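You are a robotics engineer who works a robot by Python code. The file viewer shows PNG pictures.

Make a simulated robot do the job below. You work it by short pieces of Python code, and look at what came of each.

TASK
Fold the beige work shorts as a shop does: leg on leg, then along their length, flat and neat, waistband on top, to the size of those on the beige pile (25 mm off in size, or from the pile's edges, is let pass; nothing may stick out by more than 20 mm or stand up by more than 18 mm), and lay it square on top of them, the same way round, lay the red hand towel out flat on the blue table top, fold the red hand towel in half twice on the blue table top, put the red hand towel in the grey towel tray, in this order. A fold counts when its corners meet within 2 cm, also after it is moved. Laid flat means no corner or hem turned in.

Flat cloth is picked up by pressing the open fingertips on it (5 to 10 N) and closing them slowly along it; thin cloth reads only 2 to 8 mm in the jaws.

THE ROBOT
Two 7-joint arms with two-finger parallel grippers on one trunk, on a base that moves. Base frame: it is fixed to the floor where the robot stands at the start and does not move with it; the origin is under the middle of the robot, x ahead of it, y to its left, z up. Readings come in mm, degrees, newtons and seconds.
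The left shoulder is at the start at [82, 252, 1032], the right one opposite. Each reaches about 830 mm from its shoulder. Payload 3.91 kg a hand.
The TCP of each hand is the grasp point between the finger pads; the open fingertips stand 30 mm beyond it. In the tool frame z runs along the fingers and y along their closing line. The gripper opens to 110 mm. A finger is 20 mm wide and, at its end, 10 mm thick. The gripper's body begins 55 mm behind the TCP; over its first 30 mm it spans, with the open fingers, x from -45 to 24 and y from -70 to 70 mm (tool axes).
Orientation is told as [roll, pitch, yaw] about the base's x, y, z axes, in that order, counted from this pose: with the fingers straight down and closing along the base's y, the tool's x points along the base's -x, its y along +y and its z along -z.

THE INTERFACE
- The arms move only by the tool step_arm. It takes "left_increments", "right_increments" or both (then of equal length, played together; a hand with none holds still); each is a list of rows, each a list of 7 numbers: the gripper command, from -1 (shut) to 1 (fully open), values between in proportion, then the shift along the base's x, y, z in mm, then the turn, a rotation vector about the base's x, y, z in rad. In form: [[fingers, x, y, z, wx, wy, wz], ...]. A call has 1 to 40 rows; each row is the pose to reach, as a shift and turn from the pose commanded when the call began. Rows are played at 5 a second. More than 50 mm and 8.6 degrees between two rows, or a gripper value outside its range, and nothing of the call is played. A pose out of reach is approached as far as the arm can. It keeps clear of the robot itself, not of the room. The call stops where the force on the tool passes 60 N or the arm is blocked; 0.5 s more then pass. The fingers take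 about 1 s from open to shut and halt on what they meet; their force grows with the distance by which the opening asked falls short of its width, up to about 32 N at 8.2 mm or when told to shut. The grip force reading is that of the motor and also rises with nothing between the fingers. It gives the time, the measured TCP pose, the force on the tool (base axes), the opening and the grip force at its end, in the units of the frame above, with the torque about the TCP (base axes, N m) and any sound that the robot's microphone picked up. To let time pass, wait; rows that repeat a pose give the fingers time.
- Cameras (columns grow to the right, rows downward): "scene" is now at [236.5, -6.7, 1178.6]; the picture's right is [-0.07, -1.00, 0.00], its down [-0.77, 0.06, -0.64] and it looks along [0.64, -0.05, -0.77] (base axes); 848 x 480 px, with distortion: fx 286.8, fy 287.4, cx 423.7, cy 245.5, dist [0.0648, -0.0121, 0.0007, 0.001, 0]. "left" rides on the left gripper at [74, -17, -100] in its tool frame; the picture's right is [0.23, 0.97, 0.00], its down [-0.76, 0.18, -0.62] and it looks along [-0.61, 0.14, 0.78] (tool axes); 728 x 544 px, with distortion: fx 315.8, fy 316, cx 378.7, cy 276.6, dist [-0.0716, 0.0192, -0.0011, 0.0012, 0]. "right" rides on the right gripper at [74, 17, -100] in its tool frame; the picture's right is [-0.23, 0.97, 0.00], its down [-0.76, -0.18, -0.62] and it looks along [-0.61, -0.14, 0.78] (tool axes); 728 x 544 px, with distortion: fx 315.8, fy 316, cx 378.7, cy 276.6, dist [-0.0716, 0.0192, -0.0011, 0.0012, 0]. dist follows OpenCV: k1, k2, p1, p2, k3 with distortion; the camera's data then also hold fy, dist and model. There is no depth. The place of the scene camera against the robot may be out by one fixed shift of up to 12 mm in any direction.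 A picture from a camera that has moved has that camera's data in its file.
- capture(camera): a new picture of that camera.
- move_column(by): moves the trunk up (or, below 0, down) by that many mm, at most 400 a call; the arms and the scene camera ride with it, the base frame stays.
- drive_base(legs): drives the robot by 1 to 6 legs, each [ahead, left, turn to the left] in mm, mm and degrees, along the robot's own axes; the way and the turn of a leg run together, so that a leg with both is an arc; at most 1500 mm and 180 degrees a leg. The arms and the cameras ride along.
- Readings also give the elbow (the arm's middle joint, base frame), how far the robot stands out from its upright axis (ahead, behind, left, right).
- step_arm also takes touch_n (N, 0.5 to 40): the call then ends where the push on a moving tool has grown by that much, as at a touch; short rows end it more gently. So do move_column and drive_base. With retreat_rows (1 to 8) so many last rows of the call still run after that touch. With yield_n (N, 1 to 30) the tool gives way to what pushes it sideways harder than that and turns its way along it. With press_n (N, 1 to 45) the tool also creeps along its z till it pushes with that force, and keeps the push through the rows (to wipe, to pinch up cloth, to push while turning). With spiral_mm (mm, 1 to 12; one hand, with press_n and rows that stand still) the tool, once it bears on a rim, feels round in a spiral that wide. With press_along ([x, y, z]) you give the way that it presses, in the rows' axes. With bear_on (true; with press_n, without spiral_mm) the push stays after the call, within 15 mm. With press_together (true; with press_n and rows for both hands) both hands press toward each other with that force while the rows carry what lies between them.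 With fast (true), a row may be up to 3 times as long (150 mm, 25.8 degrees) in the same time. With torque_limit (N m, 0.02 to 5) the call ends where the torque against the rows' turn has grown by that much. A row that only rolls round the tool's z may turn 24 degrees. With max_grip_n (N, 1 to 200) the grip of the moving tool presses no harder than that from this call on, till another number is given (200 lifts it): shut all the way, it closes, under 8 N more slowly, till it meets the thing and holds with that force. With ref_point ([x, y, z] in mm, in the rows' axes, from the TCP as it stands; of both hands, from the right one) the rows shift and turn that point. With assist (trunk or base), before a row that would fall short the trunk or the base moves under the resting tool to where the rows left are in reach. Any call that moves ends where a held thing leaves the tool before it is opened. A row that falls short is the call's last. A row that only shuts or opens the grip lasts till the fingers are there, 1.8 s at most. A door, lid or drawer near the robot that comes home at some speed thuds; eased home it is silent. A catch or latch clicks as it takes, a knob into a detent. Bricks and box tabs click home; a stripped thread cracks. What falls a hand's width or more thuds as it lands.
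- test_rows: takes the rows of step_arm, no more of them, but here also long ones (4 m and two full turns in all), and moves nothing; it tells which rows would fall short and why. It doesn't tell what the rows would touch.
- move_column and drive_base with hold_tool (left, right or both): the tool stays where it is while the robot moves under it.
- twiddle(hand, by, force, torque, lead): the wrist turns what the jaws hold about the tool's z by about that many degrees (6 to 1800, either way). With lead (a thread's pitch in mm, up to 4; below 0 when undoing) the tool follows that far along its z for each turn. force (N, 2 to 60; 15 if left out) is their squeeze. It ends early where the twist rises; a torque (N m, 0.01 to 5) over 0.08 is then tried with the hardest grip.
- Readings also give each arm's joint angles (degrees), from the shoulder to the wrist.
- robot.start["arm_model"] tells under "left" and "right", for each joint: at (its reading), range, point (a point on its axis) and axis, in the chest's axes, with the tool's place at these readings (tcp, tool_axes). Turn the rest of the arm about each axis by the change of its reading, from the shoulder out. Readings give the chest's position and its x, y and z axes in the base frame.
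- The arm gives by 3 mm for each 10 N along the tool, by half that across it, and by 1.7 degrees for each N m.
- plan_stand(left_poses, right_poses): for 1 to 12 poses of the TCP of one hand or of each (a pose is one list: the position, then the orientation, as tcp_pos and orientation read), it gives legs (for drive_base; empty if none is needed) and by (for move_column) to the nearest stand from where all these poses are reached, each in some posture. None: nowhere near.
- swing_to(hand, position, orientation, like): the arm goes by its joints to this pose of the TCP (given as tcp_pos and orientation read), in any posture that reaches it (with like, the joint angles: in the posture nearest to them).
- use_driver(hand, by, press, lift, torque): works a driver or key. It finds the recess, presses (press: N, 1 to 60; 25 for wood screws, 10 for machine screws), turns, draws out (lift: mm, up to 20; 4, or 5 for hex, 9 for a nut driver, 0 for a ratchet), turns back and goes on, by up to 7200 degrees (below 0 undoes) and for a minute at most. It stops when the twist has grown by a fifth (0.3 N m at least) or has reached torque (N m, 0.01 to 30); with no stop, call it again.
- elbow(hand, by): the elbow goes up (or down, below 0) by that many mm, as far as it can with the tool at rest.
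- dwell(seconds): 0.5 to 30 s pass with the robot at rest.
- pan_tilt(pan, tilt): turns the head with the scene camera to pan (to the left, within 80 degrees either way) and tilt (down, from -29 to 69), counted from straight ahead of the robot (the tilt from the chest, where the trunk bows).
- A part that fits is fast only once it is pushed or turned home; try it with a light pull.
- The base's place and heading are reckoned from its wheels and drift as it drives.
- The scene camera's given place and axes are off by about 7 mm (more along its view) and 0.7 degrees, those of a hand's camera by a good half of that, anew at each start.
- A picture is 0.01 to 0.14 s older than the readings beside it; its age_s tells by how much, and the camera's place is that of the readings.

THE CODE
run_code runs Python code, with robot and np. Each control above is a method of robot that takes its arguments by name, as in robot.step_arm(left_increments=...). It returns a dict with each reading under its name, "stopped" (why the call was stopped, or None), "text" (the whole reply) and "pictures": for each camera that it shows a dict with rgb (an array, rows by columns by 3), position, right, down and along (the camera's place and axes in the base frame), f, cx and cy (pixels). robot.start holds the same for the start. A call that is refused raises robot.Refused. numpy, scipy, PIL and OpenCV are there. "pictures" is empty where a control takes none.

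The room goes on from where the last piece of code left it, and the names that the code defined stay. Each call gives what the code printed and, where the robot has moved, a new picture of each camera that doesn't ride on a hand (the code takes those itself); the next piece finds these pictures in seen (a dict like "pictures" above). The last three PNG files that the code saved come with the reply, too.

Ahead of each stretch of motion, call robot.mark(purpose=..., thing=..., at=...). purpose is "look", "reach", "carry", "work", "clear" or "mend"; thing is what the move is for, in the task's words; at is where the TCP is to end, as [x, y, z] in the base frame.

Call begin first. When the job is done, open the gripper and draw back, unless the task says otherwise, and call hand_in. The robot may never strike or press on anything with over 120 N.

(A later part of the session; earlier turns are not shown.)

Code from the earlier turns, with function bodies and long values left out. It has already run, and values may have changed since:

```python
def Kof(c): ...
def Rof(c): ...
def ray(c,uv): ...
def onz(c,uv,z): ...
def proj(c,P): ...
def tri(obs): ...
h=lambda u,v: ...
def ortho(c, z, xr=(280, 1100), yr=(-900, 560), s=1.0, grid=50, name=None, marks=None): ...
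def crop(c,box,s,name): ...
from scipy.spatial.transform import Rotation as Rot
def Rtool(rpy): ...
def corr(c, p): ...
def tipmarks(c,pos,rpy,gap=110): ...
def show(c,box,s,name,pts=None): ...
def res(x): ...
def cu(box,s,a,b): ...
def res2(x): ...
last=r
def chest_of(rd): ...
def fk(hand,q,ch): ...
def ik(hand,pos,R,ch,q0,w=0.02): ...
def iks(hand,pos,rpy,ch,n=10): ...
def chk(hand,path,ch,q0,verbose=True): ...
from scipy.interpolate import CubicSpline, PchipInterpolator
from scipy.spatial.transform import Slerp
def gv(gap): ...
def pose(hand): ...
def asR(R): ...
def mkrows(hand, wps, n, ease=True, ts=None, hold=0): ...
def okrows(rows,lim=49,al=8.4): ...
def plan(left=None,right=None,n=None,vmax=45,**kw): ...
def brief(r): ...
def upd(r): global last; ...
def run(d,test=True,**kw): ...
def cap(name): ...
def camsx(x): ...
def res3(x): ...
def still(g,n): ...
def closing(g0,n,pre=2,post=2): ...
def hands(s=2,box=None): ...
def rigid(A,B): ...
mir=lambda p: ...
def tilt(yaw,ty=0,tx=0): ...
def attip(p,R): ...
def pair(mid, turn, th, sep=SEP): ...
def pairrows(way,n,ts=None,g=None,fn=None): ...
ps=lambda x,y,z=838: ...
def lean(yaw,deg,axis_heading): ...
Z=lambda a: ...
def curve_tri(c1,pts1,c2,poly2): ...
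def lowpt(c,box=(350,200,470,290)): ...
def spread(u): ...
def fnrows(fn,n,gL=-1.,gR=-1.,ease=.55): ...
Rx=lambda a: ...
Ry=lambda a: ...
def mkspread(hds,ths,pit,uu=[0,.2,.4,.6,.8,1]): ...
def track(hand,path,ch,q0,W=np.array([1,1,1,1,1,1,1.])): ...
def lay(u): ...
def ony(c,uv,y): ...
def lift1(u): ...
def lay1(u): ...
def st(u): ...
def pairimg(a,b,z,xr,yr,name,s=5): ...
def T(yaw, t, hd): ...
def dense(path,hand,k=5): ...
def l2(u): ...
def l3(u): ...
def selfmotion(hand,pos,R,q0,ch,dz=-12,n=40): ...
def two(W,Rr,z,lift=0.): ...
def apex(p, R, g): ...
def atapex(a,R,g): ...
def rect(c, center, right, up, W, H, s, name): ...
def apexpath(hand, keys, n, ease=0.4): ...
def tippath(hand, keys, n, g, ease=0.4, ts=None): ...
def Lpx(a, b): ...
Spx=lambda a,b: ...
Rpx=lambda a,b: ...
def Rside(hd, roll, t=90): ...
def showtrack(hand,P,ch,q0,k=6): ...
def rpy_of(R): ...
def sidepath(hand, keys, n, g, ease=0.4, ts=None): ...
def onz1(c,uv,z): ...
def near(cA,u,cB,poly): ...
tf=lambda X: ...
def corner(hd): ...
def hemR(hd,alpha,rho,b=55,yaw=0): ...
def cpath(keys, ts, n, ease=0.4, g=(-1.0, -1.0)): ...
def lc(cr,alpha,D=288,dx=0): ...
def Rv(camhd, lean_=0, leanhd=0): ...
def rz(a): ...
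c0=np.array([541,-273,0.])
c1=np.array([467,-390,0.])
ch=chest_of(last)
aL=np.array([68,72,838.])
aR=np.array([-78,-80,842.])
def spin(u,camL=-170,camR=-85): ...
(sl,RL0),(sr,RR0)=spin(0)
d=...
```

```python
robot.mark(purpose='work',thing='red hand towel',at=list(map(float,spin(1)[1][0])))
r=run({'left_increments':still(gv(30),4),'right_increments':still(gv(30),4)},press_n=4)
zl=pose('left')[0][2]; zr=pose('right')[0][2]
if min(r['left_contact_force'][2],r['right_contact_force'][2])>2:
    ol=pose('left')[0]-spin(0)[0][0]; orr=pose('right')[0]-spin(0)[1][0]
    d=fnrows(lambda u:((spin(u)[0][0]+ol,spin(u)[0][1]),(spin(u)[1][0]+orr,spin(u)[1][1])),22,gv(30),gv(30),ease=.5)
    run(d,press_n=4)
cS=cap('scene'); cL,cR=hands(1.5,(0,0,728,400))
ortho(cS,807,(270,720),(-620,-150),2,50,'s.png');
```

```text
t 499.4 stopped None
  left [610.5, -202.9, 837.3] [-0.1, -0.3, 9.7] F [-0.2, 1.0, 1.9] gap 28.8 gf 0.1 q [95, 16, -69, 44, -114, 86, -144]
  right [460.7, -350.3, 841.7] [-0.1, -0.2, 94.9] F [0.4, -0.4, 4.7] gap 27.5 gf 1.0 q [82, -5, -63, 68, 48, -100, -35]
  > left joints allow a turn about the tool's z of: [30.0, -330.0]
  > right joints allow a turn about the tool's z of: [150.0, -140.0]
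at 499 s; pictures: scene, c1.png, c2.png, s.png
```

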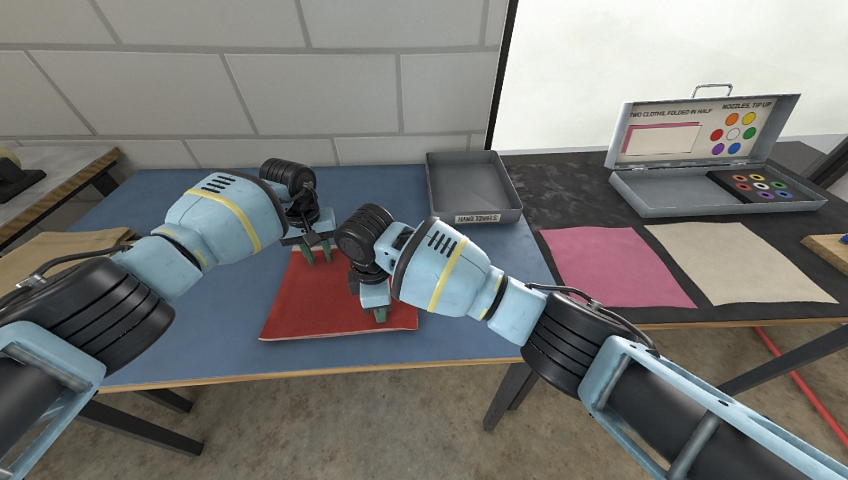

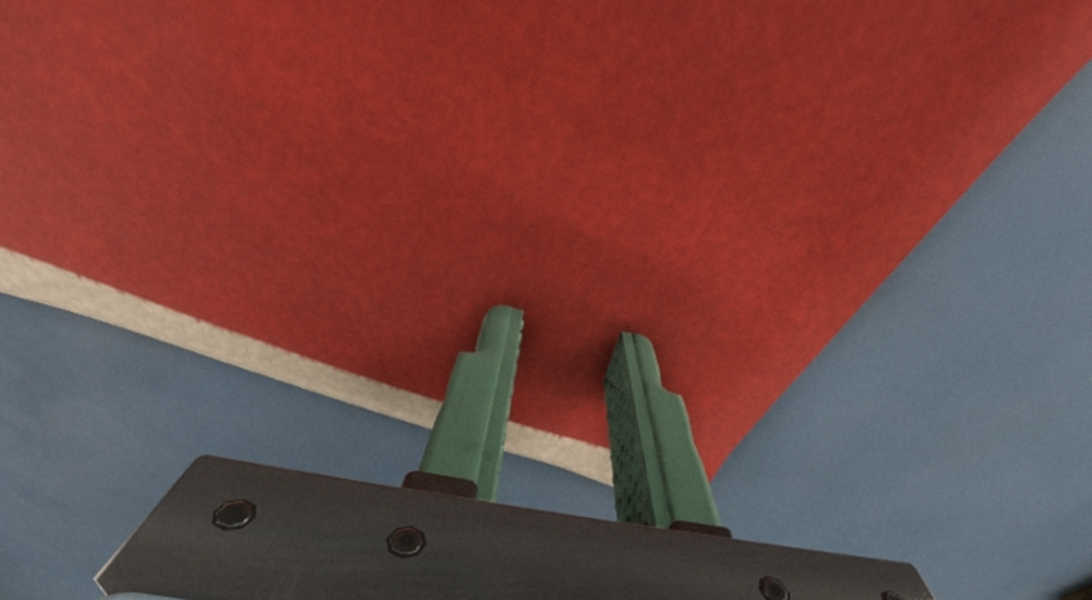

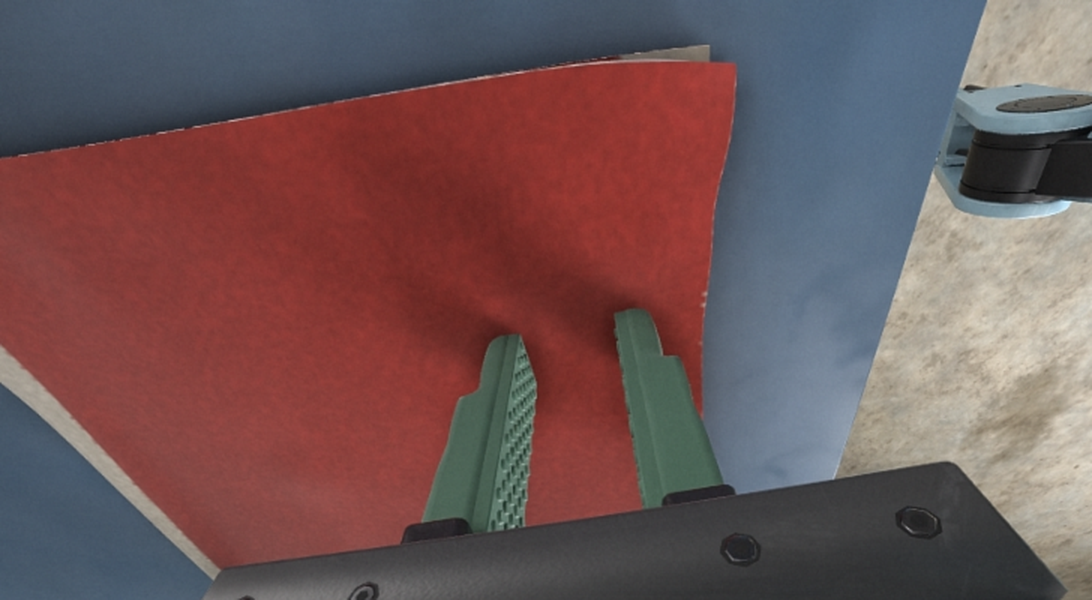

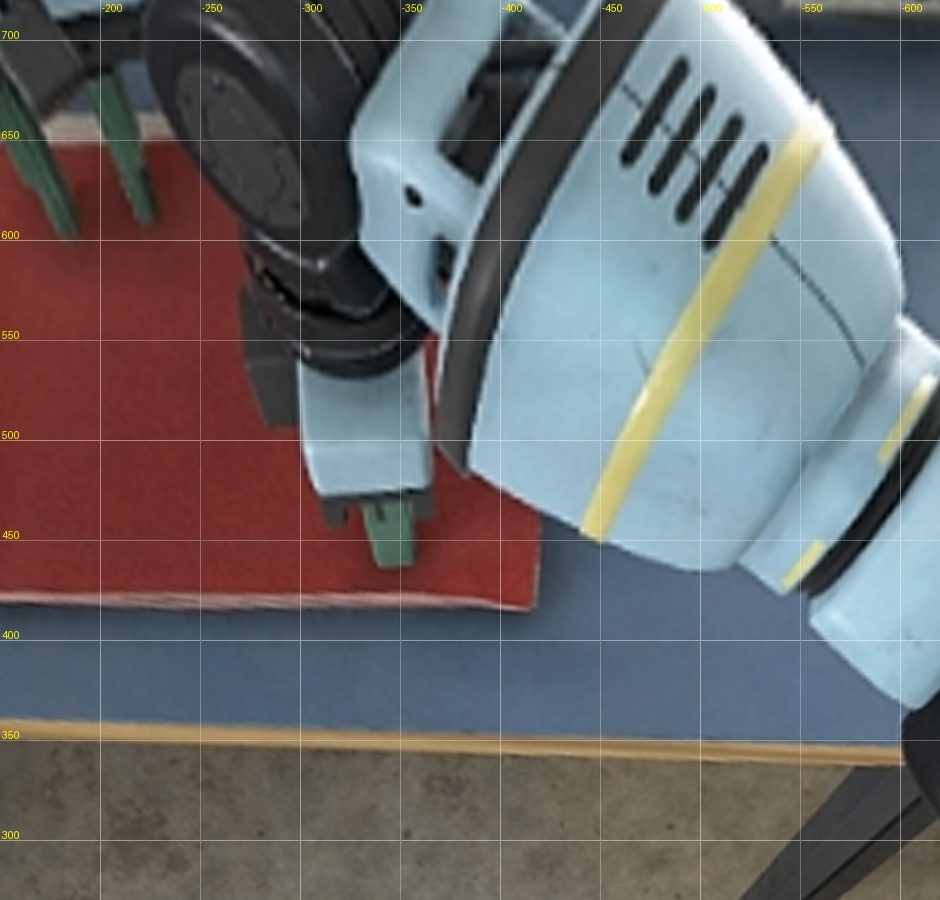

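```python
ol=pose('left')[0]-spin(0)[0][0]; orr=pose('right')[0]-spin(0)[1][0]
d=fnrows(lambda u:((spin(u)[0][0]+ol,spin(u)[0][1]),(spin(u)[1][0]+orr,spin(u)[1][1])),22,gv(30),gv(30),ease=.5)
for k in d: d[k]=still(gv(30),2)+d[k]
run(d,press_n=4)
cS=cap('scene'); cL,cR=hands(1.5,(0,0,728,400))
ortho(cS,807,(270,720),(-620,-150),2,50,'s.png');
```

```text
t 505.1 stopped None
  left [397.0, -318.9, 836.6] [-0.3, 0.0, 100.4] F [0.6, 1.3, 3.6] gap 28.8 gf 0.2 q [74, 23, -63, 104, -125, 105, -11]
  right [545.0, -470.2, 842.6] [0.0, 0.3, -174.8] F [0.0, -0.1, 4.0] gap 30.1 gf 0.0 q [92, 7, -70, 58, 62, -91, -140]
  > left joints allow a turn about the tool's z of: [170.0, -190.0]
  > right joints allow a turn about the tool's z of: [340.0, -30.0]
at 505 s; pictures: scene, c1.png, c2.png, s.png
```

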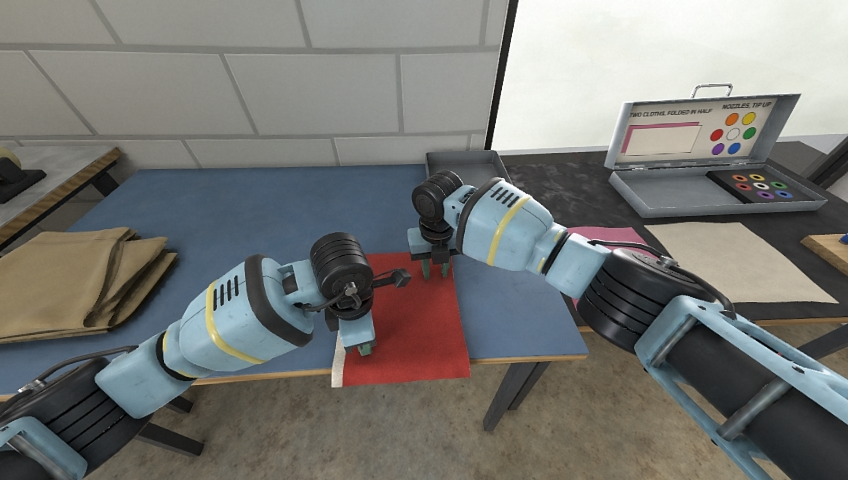

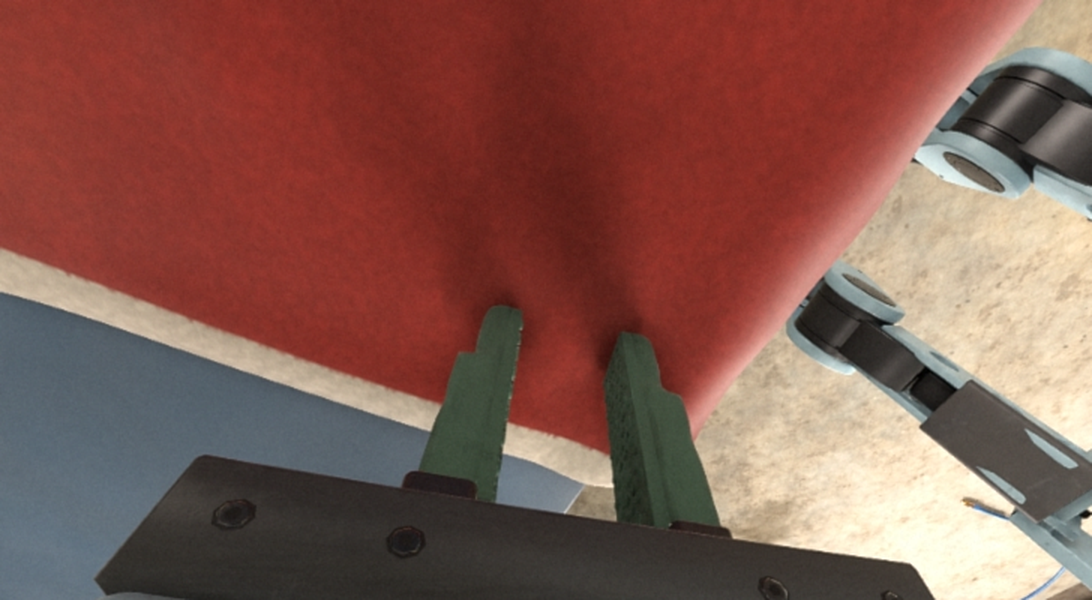

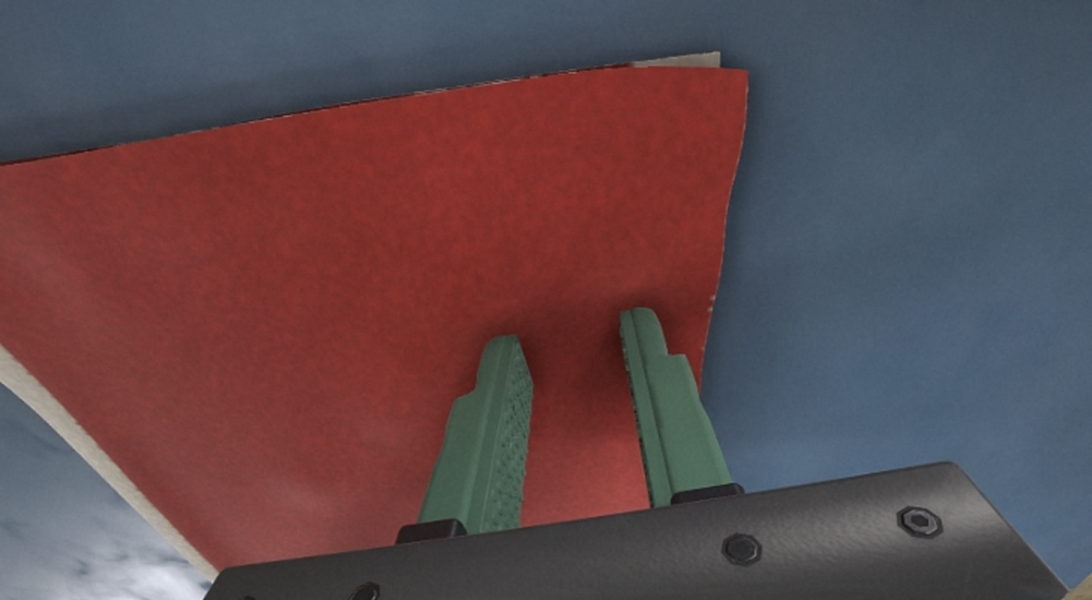

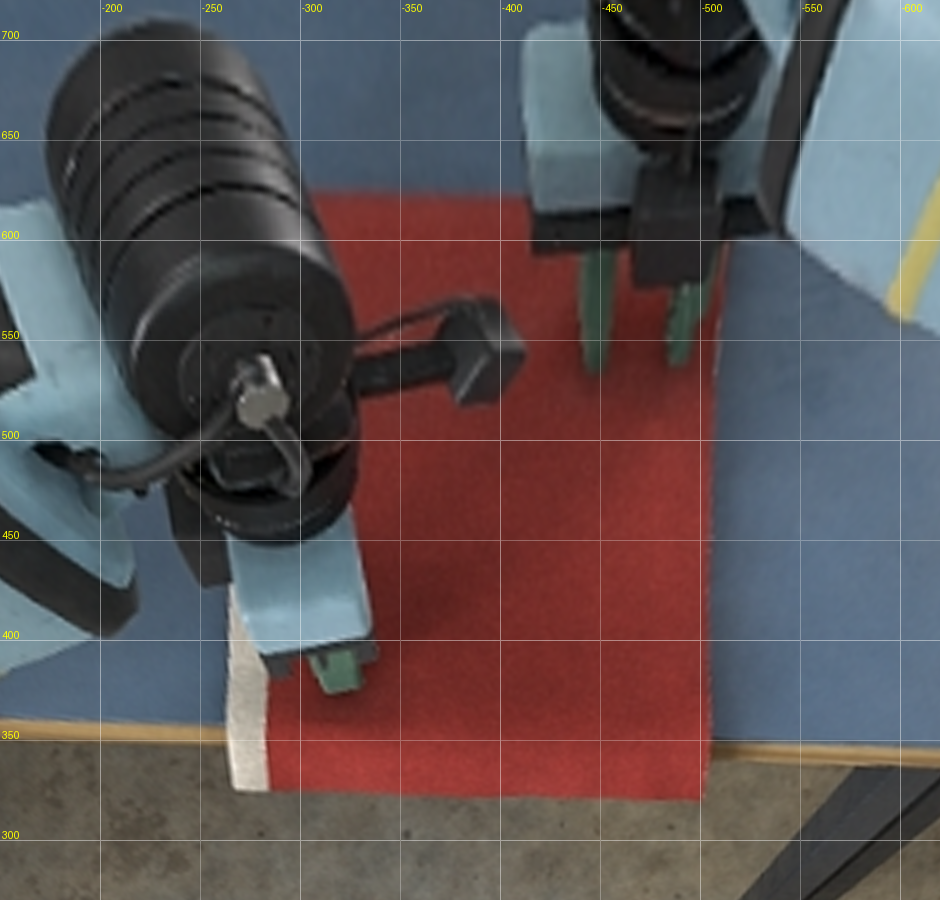

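```python
ch=chest_of(last); print(last['chest position'])
PRk=[pose('right'),((440,-520,890),Rside(85,-183,30)),((325,-560,880),Rside(80,-188,58)),((330,-485,820),Rside(80,-188,58)),((335,-485,850),Rside(82,-175,62)),((400,-490,930),Rside(86,-130,80)),((480,-492,955),Rside(90,-85,85)),((565,-495,905),Rside(94,-35,72)),((608,-497,846),Rside(98,0,58))]
PLk=[pose('left'),((360,-270,890),Rv(-120,28,-70)),((318,-205,885),Rside(-70,180,56)),((336,-285,835),Rside(-70,180,56)),((340,-282,852),Rside(-74,172,62)),((405,-275,930),Rside(-82,130,80)),((485,-272,955),Rside(-88,85,85)),((570,-272,905),Rside(-93,35,72)),((612,-272,850),Rside(-97,0,58))]
showtrack('right',PRk,ch,last['right_joint angles']); showtrack('left',PLk,ch,last['left_joint angles'])
```

```text
[-14.0, -398.6, 1167.3]
[ 545.  -470.2  842.6] [1.  0.1 0. ] [ 102.    9.  -91.   59.   81.  -81. -136.] 0 [ 324. -680. 1086.]
(440, -520, 890) [ 1. -0.  0.] [  93.   43.  -79.  103.   89.  -63. -124.] 0 [ 244. -859. 1067.]
(325, -560, 880) [ 1.  -0.1  0.1] [  69.   68.  -73.  124.  105.  -30. -151.] 0 [ 107. -950. 1056.]
(330, -485, 820) [ 1.  -0.1  0.1] [  68.   53.  -79.  117.   85.  -25. -137.] 0 [ 151. -901.  999.]
(335, -485, 850) [ 1.  -0.2 -0.1] [  68.   54.  -76.  118.   97.  -27. -133.] 0 [ 150. -906. 1004.]
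(400, -490, 930) [ 0.6 -0.2 -0.8] [  66.   49.  -61.  106.  135.  -38. -121.] 0 [ 164. -888.  991.]
(480, -492, 955) [-0.1 -0.1 -1. ] [ 78.  40. -66.  84. 150. -52. -86.] 0 [ 222. -848. 1007.]
(565, -495, 905) [-0.8 -0.2 -0.5] [ 93.  23. -81.  47. 151. -68. -43.] 0 [ 293. -762. 1045.]
(608, -497, 846) [-1.  -0.1  0. ] [ 96.   4. -89.  11. 146. -79. -17.] 12 [ 316. -653. 1052.]
[ 397.  -318.9  836.6] [ 0.2 -1.   0. ] [ 104.   27. -100.  104. -103.   78.    1.] 0 [ 316.  -30. 1098.]
(360, -270, 890) [-0.5 -0.8  0.3] [ 105.   54.  -99.  127. -109.   52.  -42.] 0 [ 231.  100. 1117.]
(318, -205, 885) [-0.9 -0.3  0. ] [  96.   79. -106.  132.  -84.   15. -128.] 0 [ 102.  172. 1121.]
(336, -285, 835) [-0.9 -0.3  0. ] [  77.   61.  -91.  125. -126.   17.  -89.] 0 [ 162.  128. 1045.]
(340, -282, 852) [-0.9 -0.3  0.1] [  89.   62. -104.  123.  -91.    7. -115.] 0 [ 174.  131. 1074.]
(405, -275, 930) [-0.6 -0.2  0.8] [  69.   59.  -68.  109.  -31.   33. -132.] 0 [ 161.  119. 1026.]
(485, -272, 955) [ 0.1 -0.1  1. ] [ 83.  48. -75.  86. -18.  50. -95.] 0 [ 224.   79. 1038.]
(570, -272, 905) [ 0.8 -0.2  0.5] [ 97.  30. -92.  50. -17.  67. -48.] 0 [ 299.  -10. 1064.]
(612, -272, 850) [ 1.  -0.1  0. ] [  97.    9. -102.   11.  -20.   81.  -19.] 8 [ 326. -129. 1053.]
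at 505 s; pictures: none, as the robot has not moved
```

```python
pl=pose('left')[0]; pr=pose('right')[0]
robot.mark(purpose='reach',thing='red hand towel',at=[330.,-485.,820.])
d=plan(left=[(pl+[0,0,22],None,gv(30)),((365,-280,925),Rv(-115,25,-70),gv(70)),((322,-215,965),Rside(-70,180,56),gv(100))],
       right=[(pr+[0,0,22],None,gv(30)),((445,-515,925),Rside(85,-183,27),gv(70)),((322,-555,965),Rside(80,-188,58),gv(100))],ts=[.25,1.1,2.1])
print(len(d['left_increments']))
run(d)
upd(robot.move_column(by=-85)); print(last['chest position'],last['chest axes'])
cS=cap('scene'); cL,cR=hands(2,(0,0,728,400))
ortho(cS,807,(270,720),(-620,-150),2,50,'s.png');
```

```text
18
t 509.5 stopped None
  left [322.1, -215.6, 962.8] [-55.6, -0.1, 19.8] F [-0.3, 0.3, 0.6] gap 99.5 gf 0.0 q [61, 80, -53, 138, -88, 32, -114]
  right [321.4, -555.3, 962.6] [-57.7, 6.8, 174.3] F [0.9, 0.2, -0.7] gap 100.1 gf 0.1 q [45, 59, -29, 132, 95, -55, -133]
  > left joints allow a turn about the tool's z of: [60.0, -280.0]
  > right joints allow a turn about the tool's z of: [300.0, -40.0]
t 511.1 stopped None
  left [321.9, -215.4, 878.6] [-55.5, -0.1, 19.8] F [-0.3, 0.2, 0.2] gap 99.5 gf 0.0 q [44, 78, -28, 142, -91, 37, -113]
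  right [322.0, -555.5, 878.6] [-57.6, 6.8, 174.4] F [0.8, 0.3, -0.6] gap 100.1 gf 0.0 q [46, 57, -22, 135, 92, -58, -131]
[4.9, -399.2, 1082.9] [[0.8514, -0.0169, -0.5243], [0.0199, 0.9998, 0.0], [0.5242, -0.0105, 0.8515]]
at 511 s; pictures: scene, c1.png, c2.png, s.png
```

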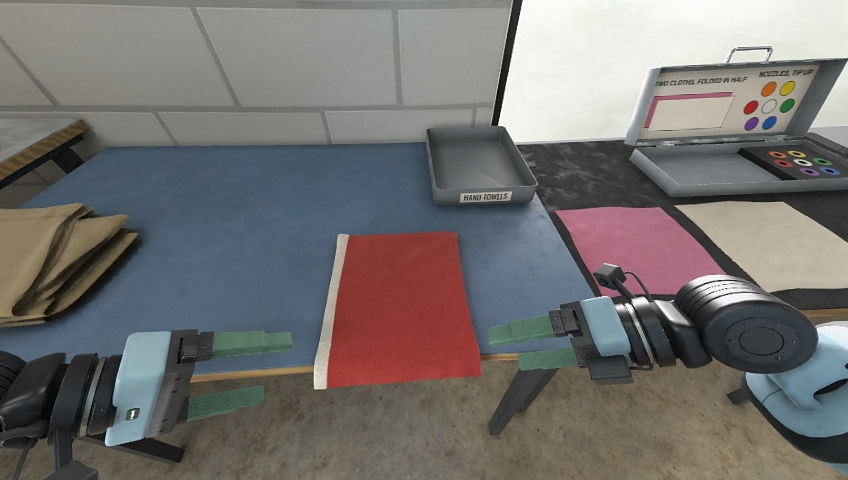

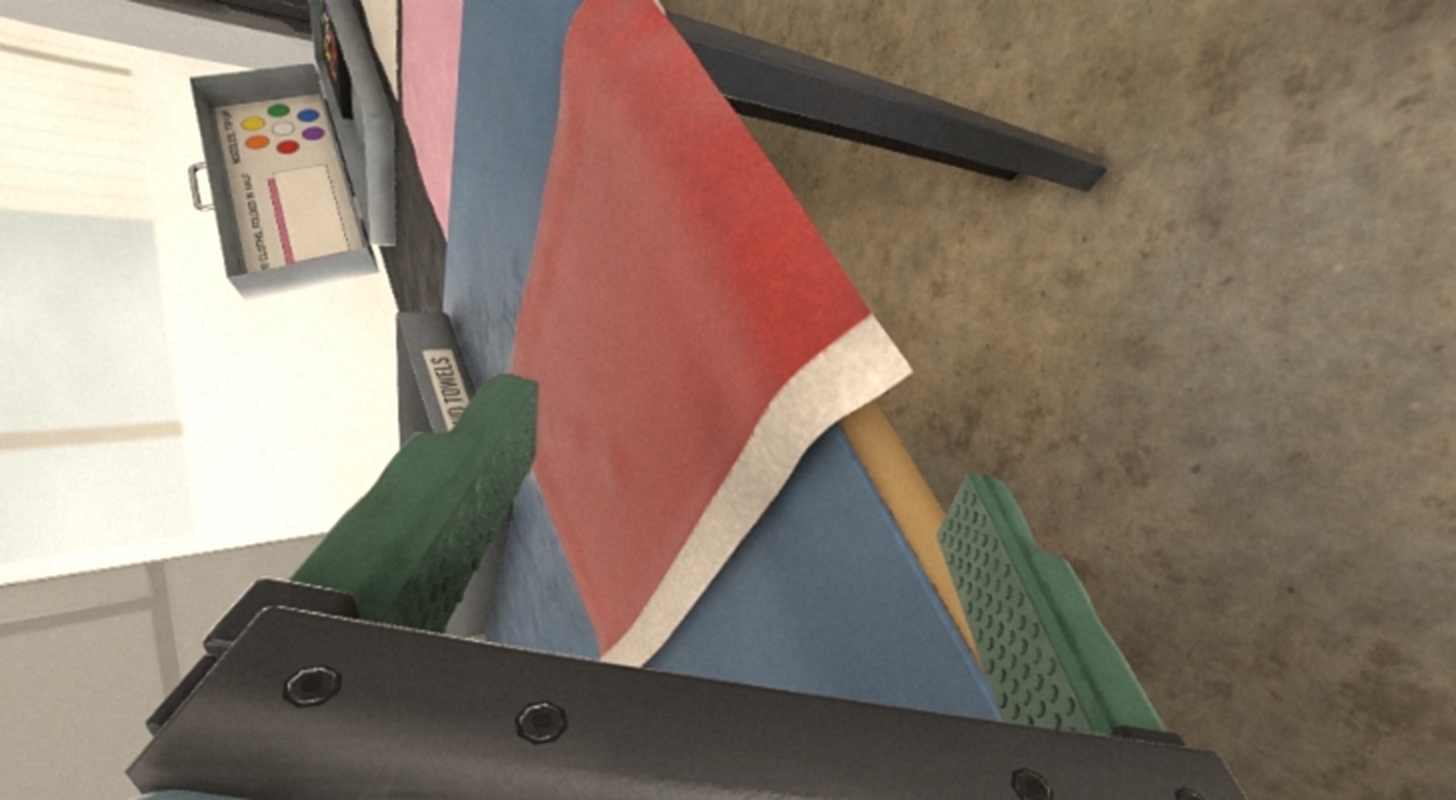

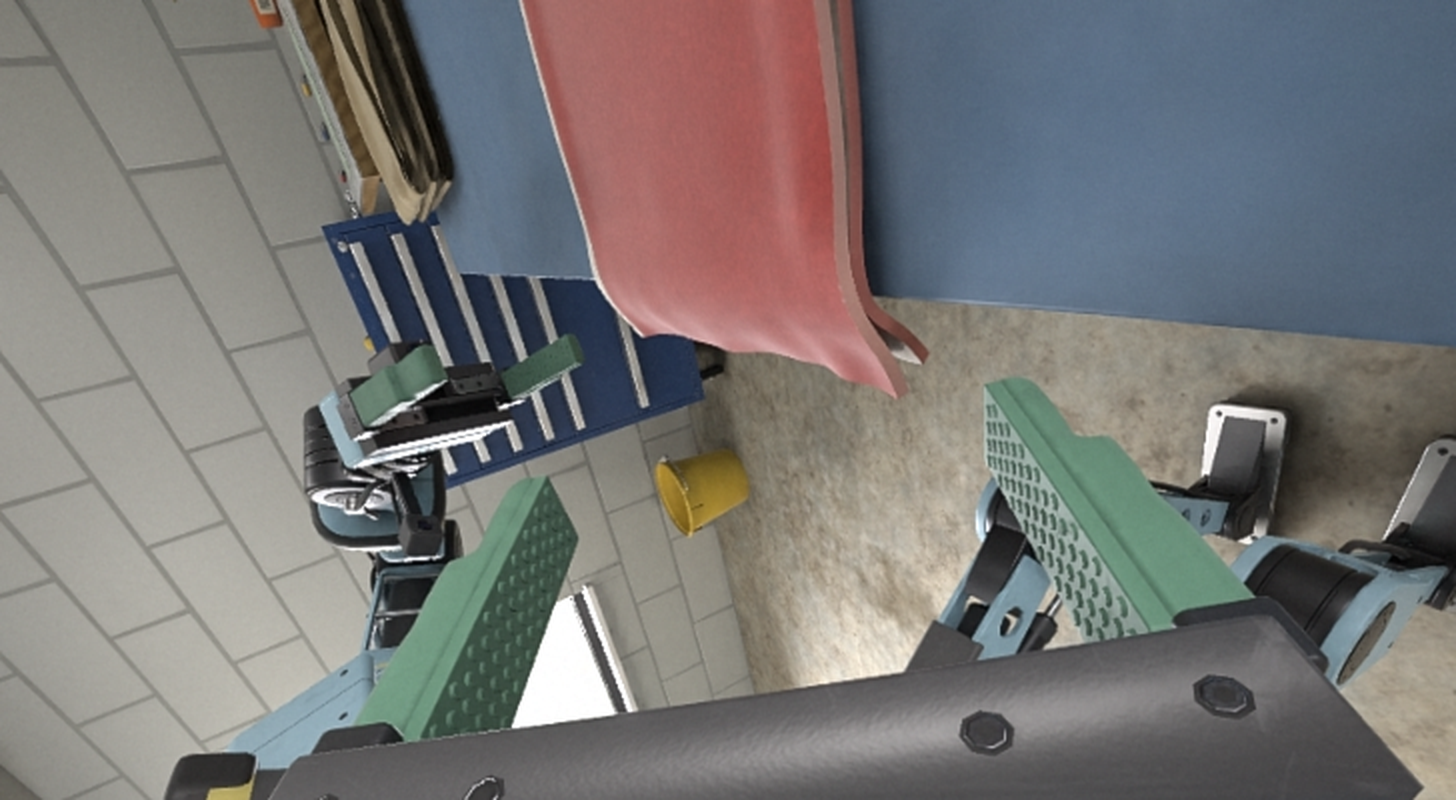

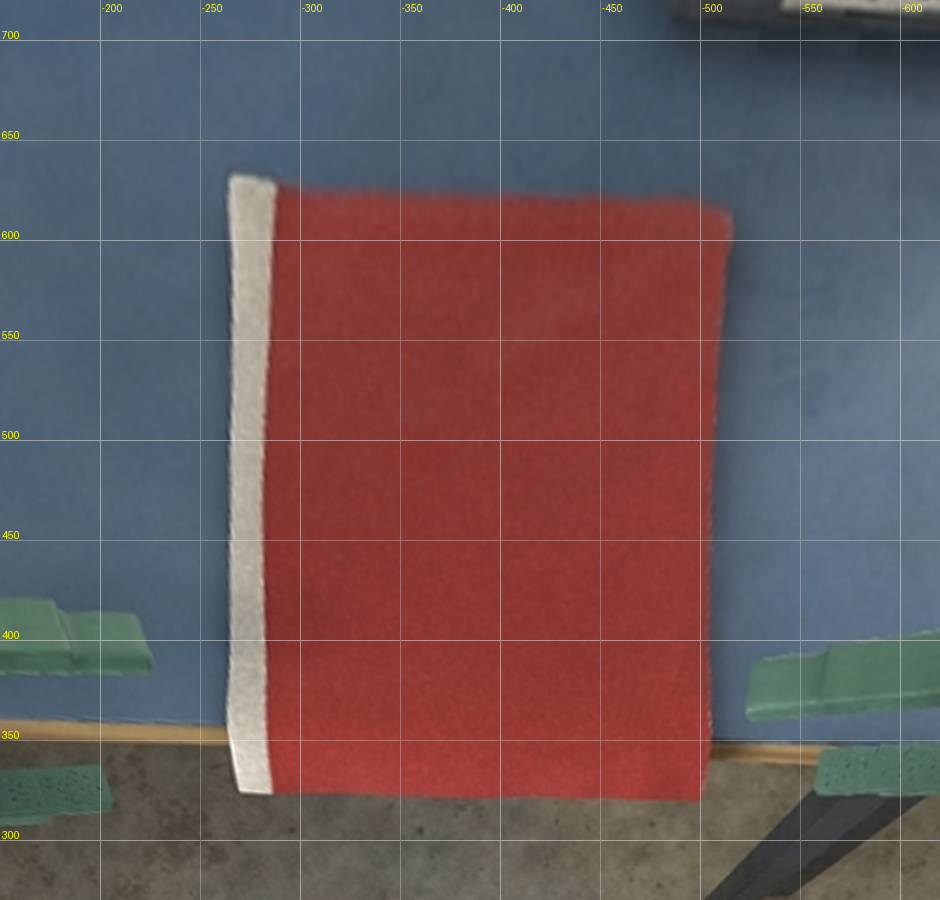

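```python
def o2s(c,px,z,xr,yr,s): return proj(c,np.array([xr[1]-px[1]/s,yr[1]-px[0]/s,z]))[0]
O=lambda a,b:o2s(cS,(a,b),807,(270,720),(-620,-150),2)
rc,e=tri([(cS,O(701,799)),(cR,h(897,395))]); print('right red corner',rc.round(1),e)
lcn,e=tri([(cS,O(239,792)),(cL,h(912,371))]); print('left loop corner',lcn.round(1),e)
X,e=tri([(cS,O(273,793)),(cL,h(871,315))]); print('left stripe edge',X.round(1),e)
o,d=ray(cR,h(926,357)); print('white corner ray',[ (o+d*t).round().tolist() for t in(200,210,220)])
print('edge R',[onz1(cR,h(*q),803).round() for q in[(880,296),(1100,312),(1400,342)]])
print('edge L',[onz1(cL,h(*q),799).round() for q in[(838,428),(920,580),(995,705)]])
show(cR,(390,120,490,220),10,'r.png'); show(cL,(370,130,470,240),9,'l.png')
```

```text
right red corner [ 322.3 -502.9  798.8] [1.2, 1.2]
left loop corner [ 330.7 -263.2  787.3] [0.4, 0.4]
left stripe edge [ 326.9 -283.3  794.7] [1.0, 1.0]
white corner ray [[332.0, -511.0, 793.0], [330.0, -504.0, 786.0], [327.0, -497.0, 779.0]]
edge R [array([ 352., -505.,  803.]), array([ 351., -572.,  803.]), array([ 350., -620.,  803.])]
edge L [array([ 358., -265.,  799.]), array([ 363., -207.,  799.]), array([ 363., -164.,  799.])]
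at 511 s; pictures: r.png, l.png
```

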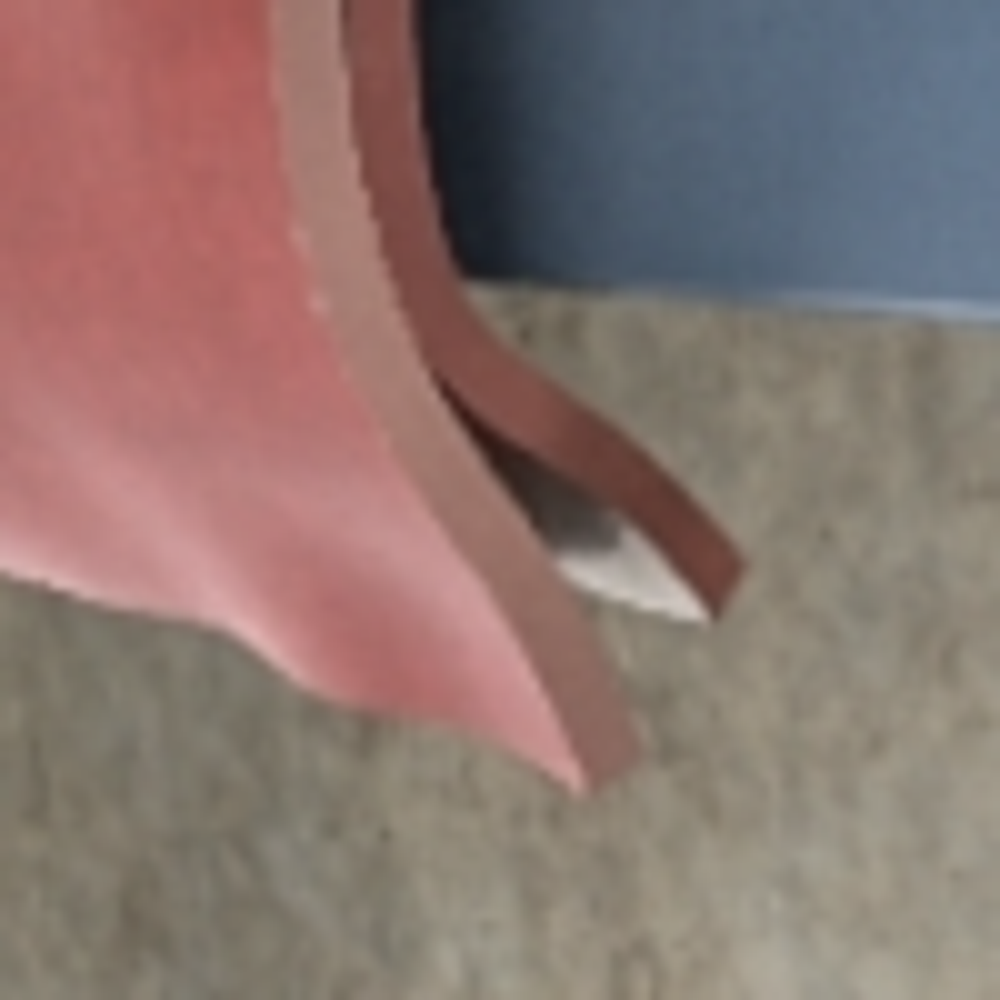

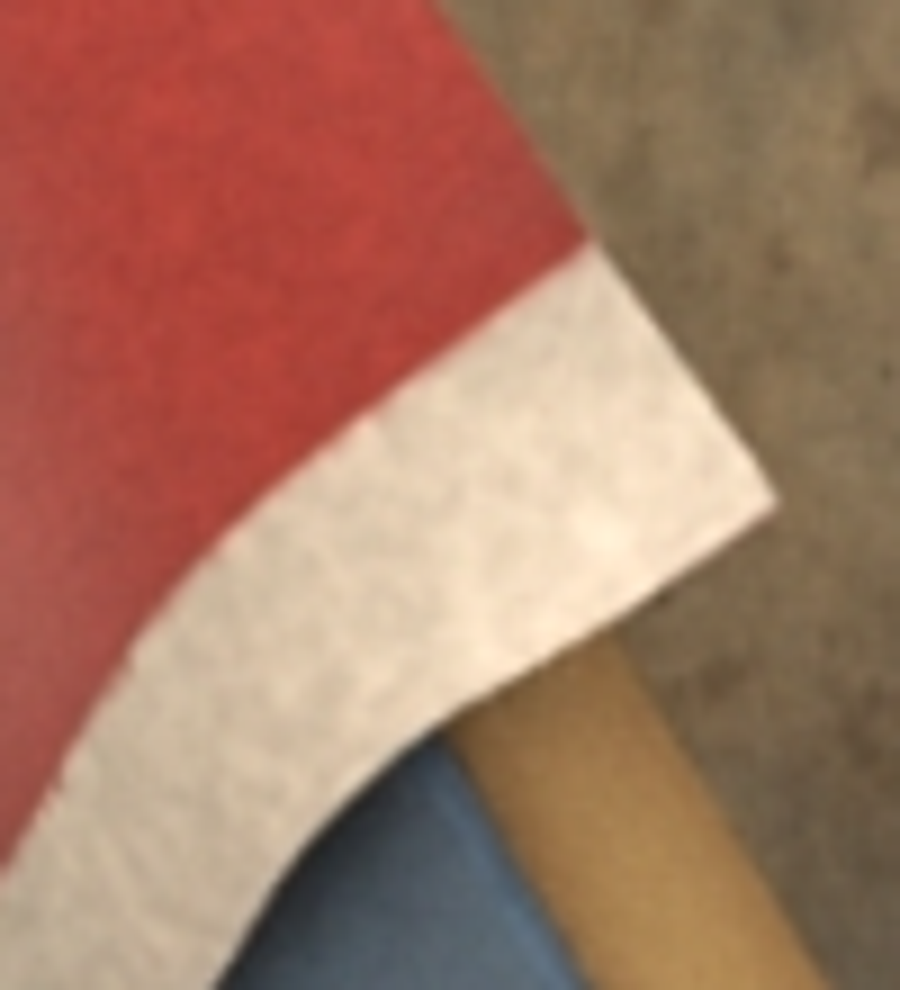

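```python
def apath(hand,keys,n,ts=None,ease=.4):
    # keys: (apex, R, gap), from the present pose
    p0,R0=pose(hand); g0=last[hand+'_finger_gap']; ks=[(apex(p0,R0,g0),R0,g0)]+list(keys)
    A=np.array([list(k[0])+[k[2]] for k in ks],float)
    t=np.r_[0,ts] if ts is not None else np.r_[0,np.cumsum([max(np.linalg.norm(A[i+1,:3]-A[i,:3]),.5*abs(A[i+1,3]-A[i,3]),1) for i in range(len(A)-1)])]
    t=t/t[-1]; uu=np.arange(1,n+1)/n; uu=np.clip((1-ease)*uu+ease*(3*uu**2-2*uu**3),0,1)
    a=PchipInterpolator(t,A)(uu); RR=Slerp(t,Rot.from_matrix([k[1] for k in ks]))(uu).as_matrix()
    return [[gv(x[3])]+list(map(float,atapex(x[:3],R,x[3])-p0))+list(map(float,Rot.from_matrix(R@R0.T).as_rotvec())) for x,R in zip(a,RR)]
RgR=Rside(79,-188,58); RgL=Rside(-75,176,56)
for hd_ in('left','right'): print(apex(*pose(hd_),100).round())
rr=apath('right',[((326,-527,764),RgR,100),((335,-474,761),RgR,100)],10)
rl=apath('left',[((328,-240,758),RgL,100),((342,-293,755),RgL,100)],10)
run({'left_increments':rl,'right_increments':rr})
cS=cap('scene'); cL,cR=hands(2,(0,0,728,400))
show(cS,(250,310,560,440),4,'s.png')
```

```text
[ 321. -212.  820.]
[ 329. -558.  821.]
t 513.5 stopped None
  left [346.1, -295.4, 812.5] [-56.2, 3.2, 17.2] F [-0.5, 0.7, 0.4] gap 99.5 gf 0.1 q [51, 53, -41, 132, -108, 48, -108]
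  right [328.0, -470.7, 818.2] [-57.7, 6.7, 173.0] F [0.6, 0.4, -0.6] gap 100.1 gf 0.1 q [48, 41, -37, 131, 70, -58, -124]
  > left joints allow a turn about the tool's z of: [70.0, -310.0]
  > right joints allow a turn about the tool's z of: [310.0, -50.0]
at 513 s; pictures: scene, c1.png, c2.png, s.png
```

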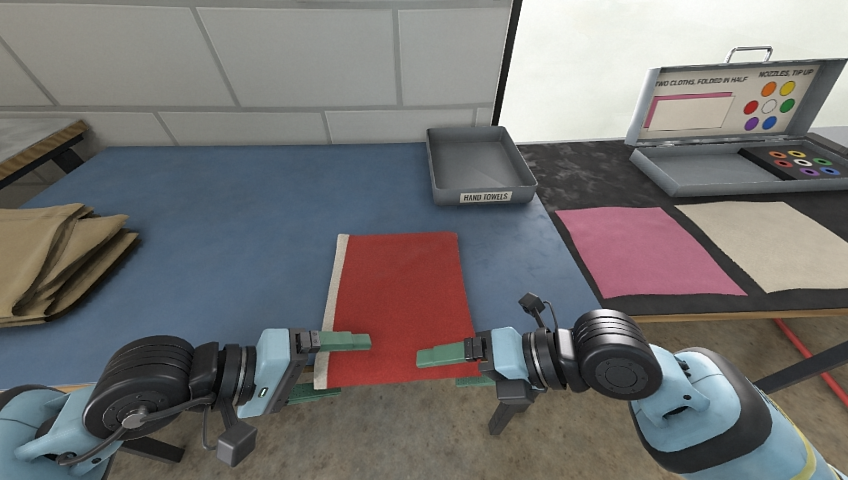

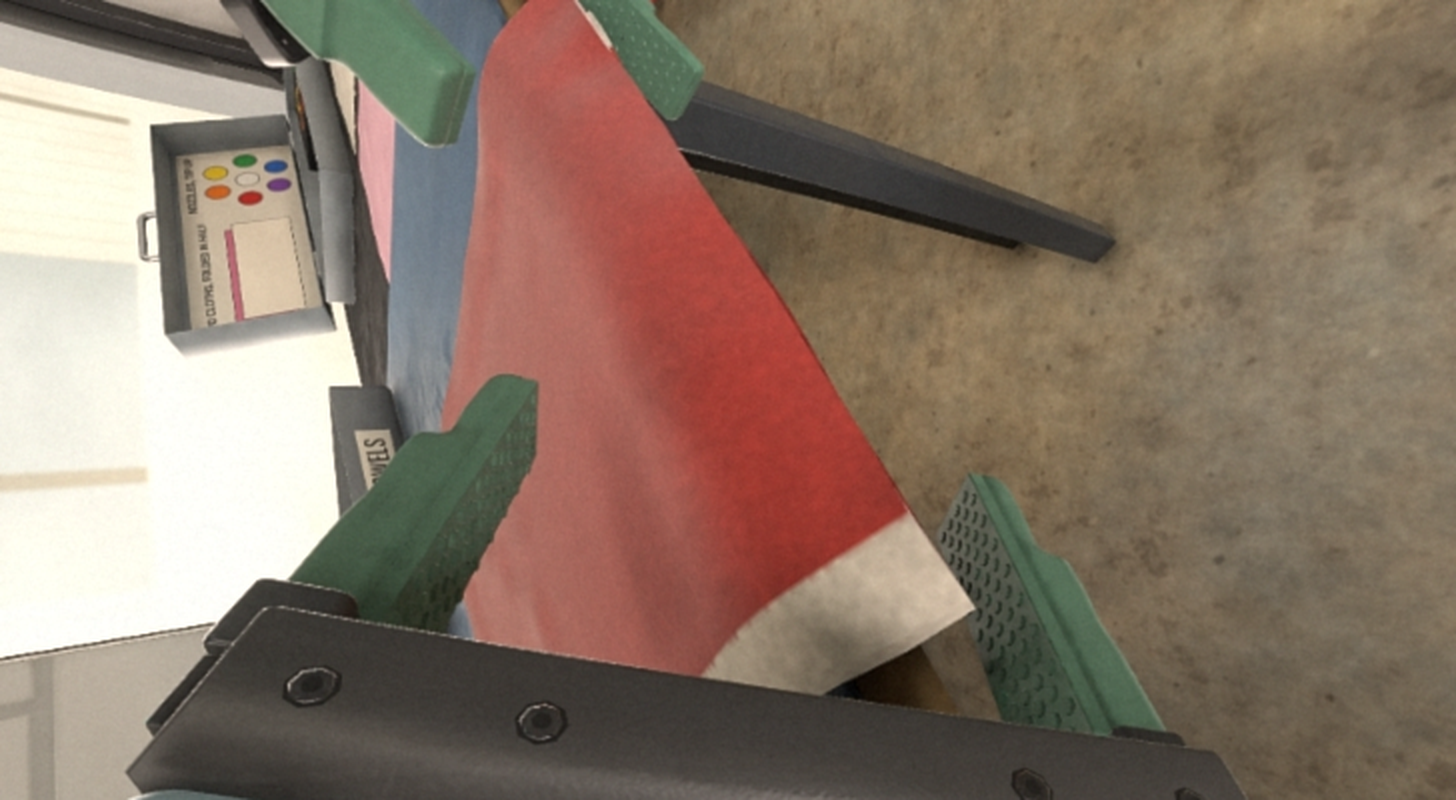

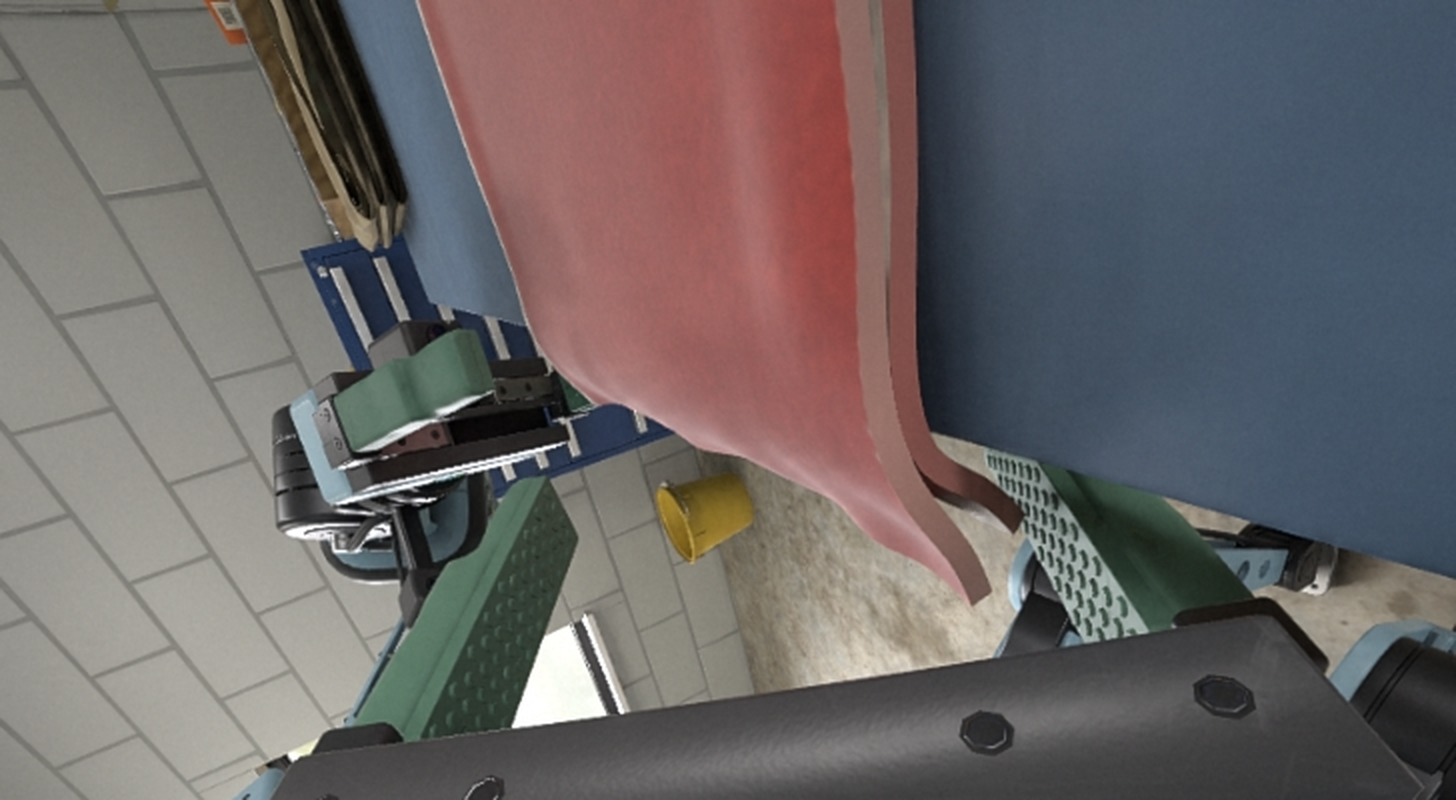

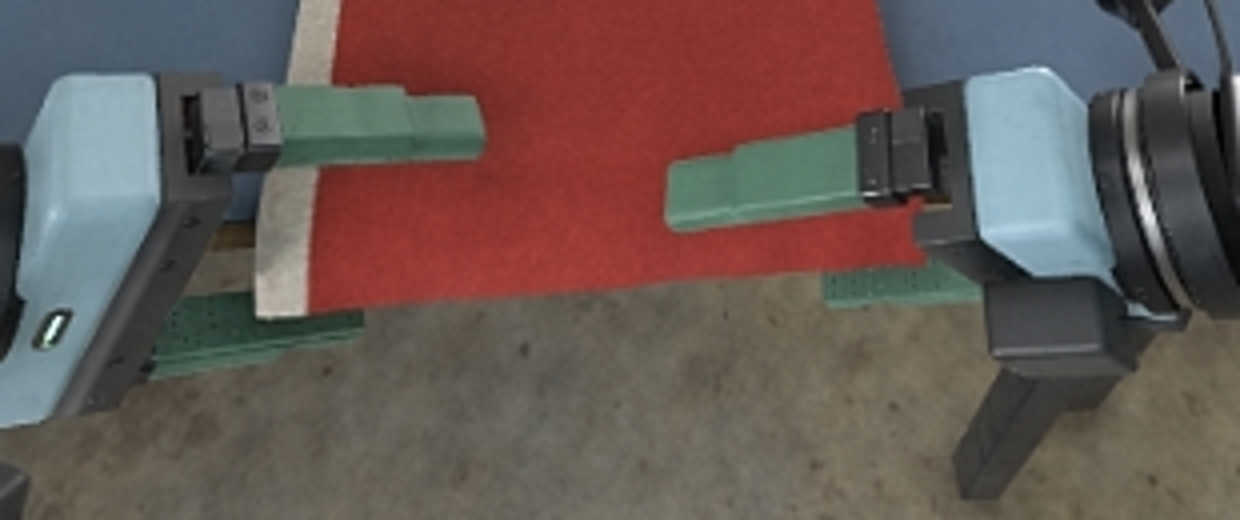

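```python
rr=apath('right',[((337,-474,768),RgR,100),((332,-473,786),RgR,76),((331,-471,803),RgR,36),((331,-470,808),RgR,13)],9,ts=[.5,1.5,2.6,3.3],ease=.2)
rl=apath('left',[((344,-293,762),RgL,100),((340,-294,782),RgL,76),((339,-296,799),RgL,38),((339,-297,804),RgL,15)],9,ts=[.5,1.5,2.6,3.3],ease=.2)
rr+=[[-1.]+rr[-1][1:]]*2; rl+=[[-1.]+rl[-1][1:]]*2
run({'left_increments':rl,'right_increments':rr},max_grip_n=200)
cS=cap('scene'); cL,cR=hands(2,(0,0,728,400))
show(cS,(250,310,560,440),4,'s.png')
```

```text
t 516.8 stopped None
  left [334.0, -277.0, 827.0] [-55.7, 3.4, 17.3] F [-0.4, 0.1, 0.6] gap 5.2 gf 31.6 q [49, 58, -38, 135, -105, 47, -108]
  right [325.8, -492.3, 828.7] [-57.7, 6.9, 173.4] F [0.8, 0.5, -0.7] gap 5.2 gf 31.9 q [47, 45, -34, 133, 75, -58, -126]
  > left joints allow a turn about the tool's z of: [70.0, -310.0]
  > right joints allow a turn about the tool's z of: [320.0, -50.0]
at 518 s; pictures: scene, c1.png, c2.png, s.png
```

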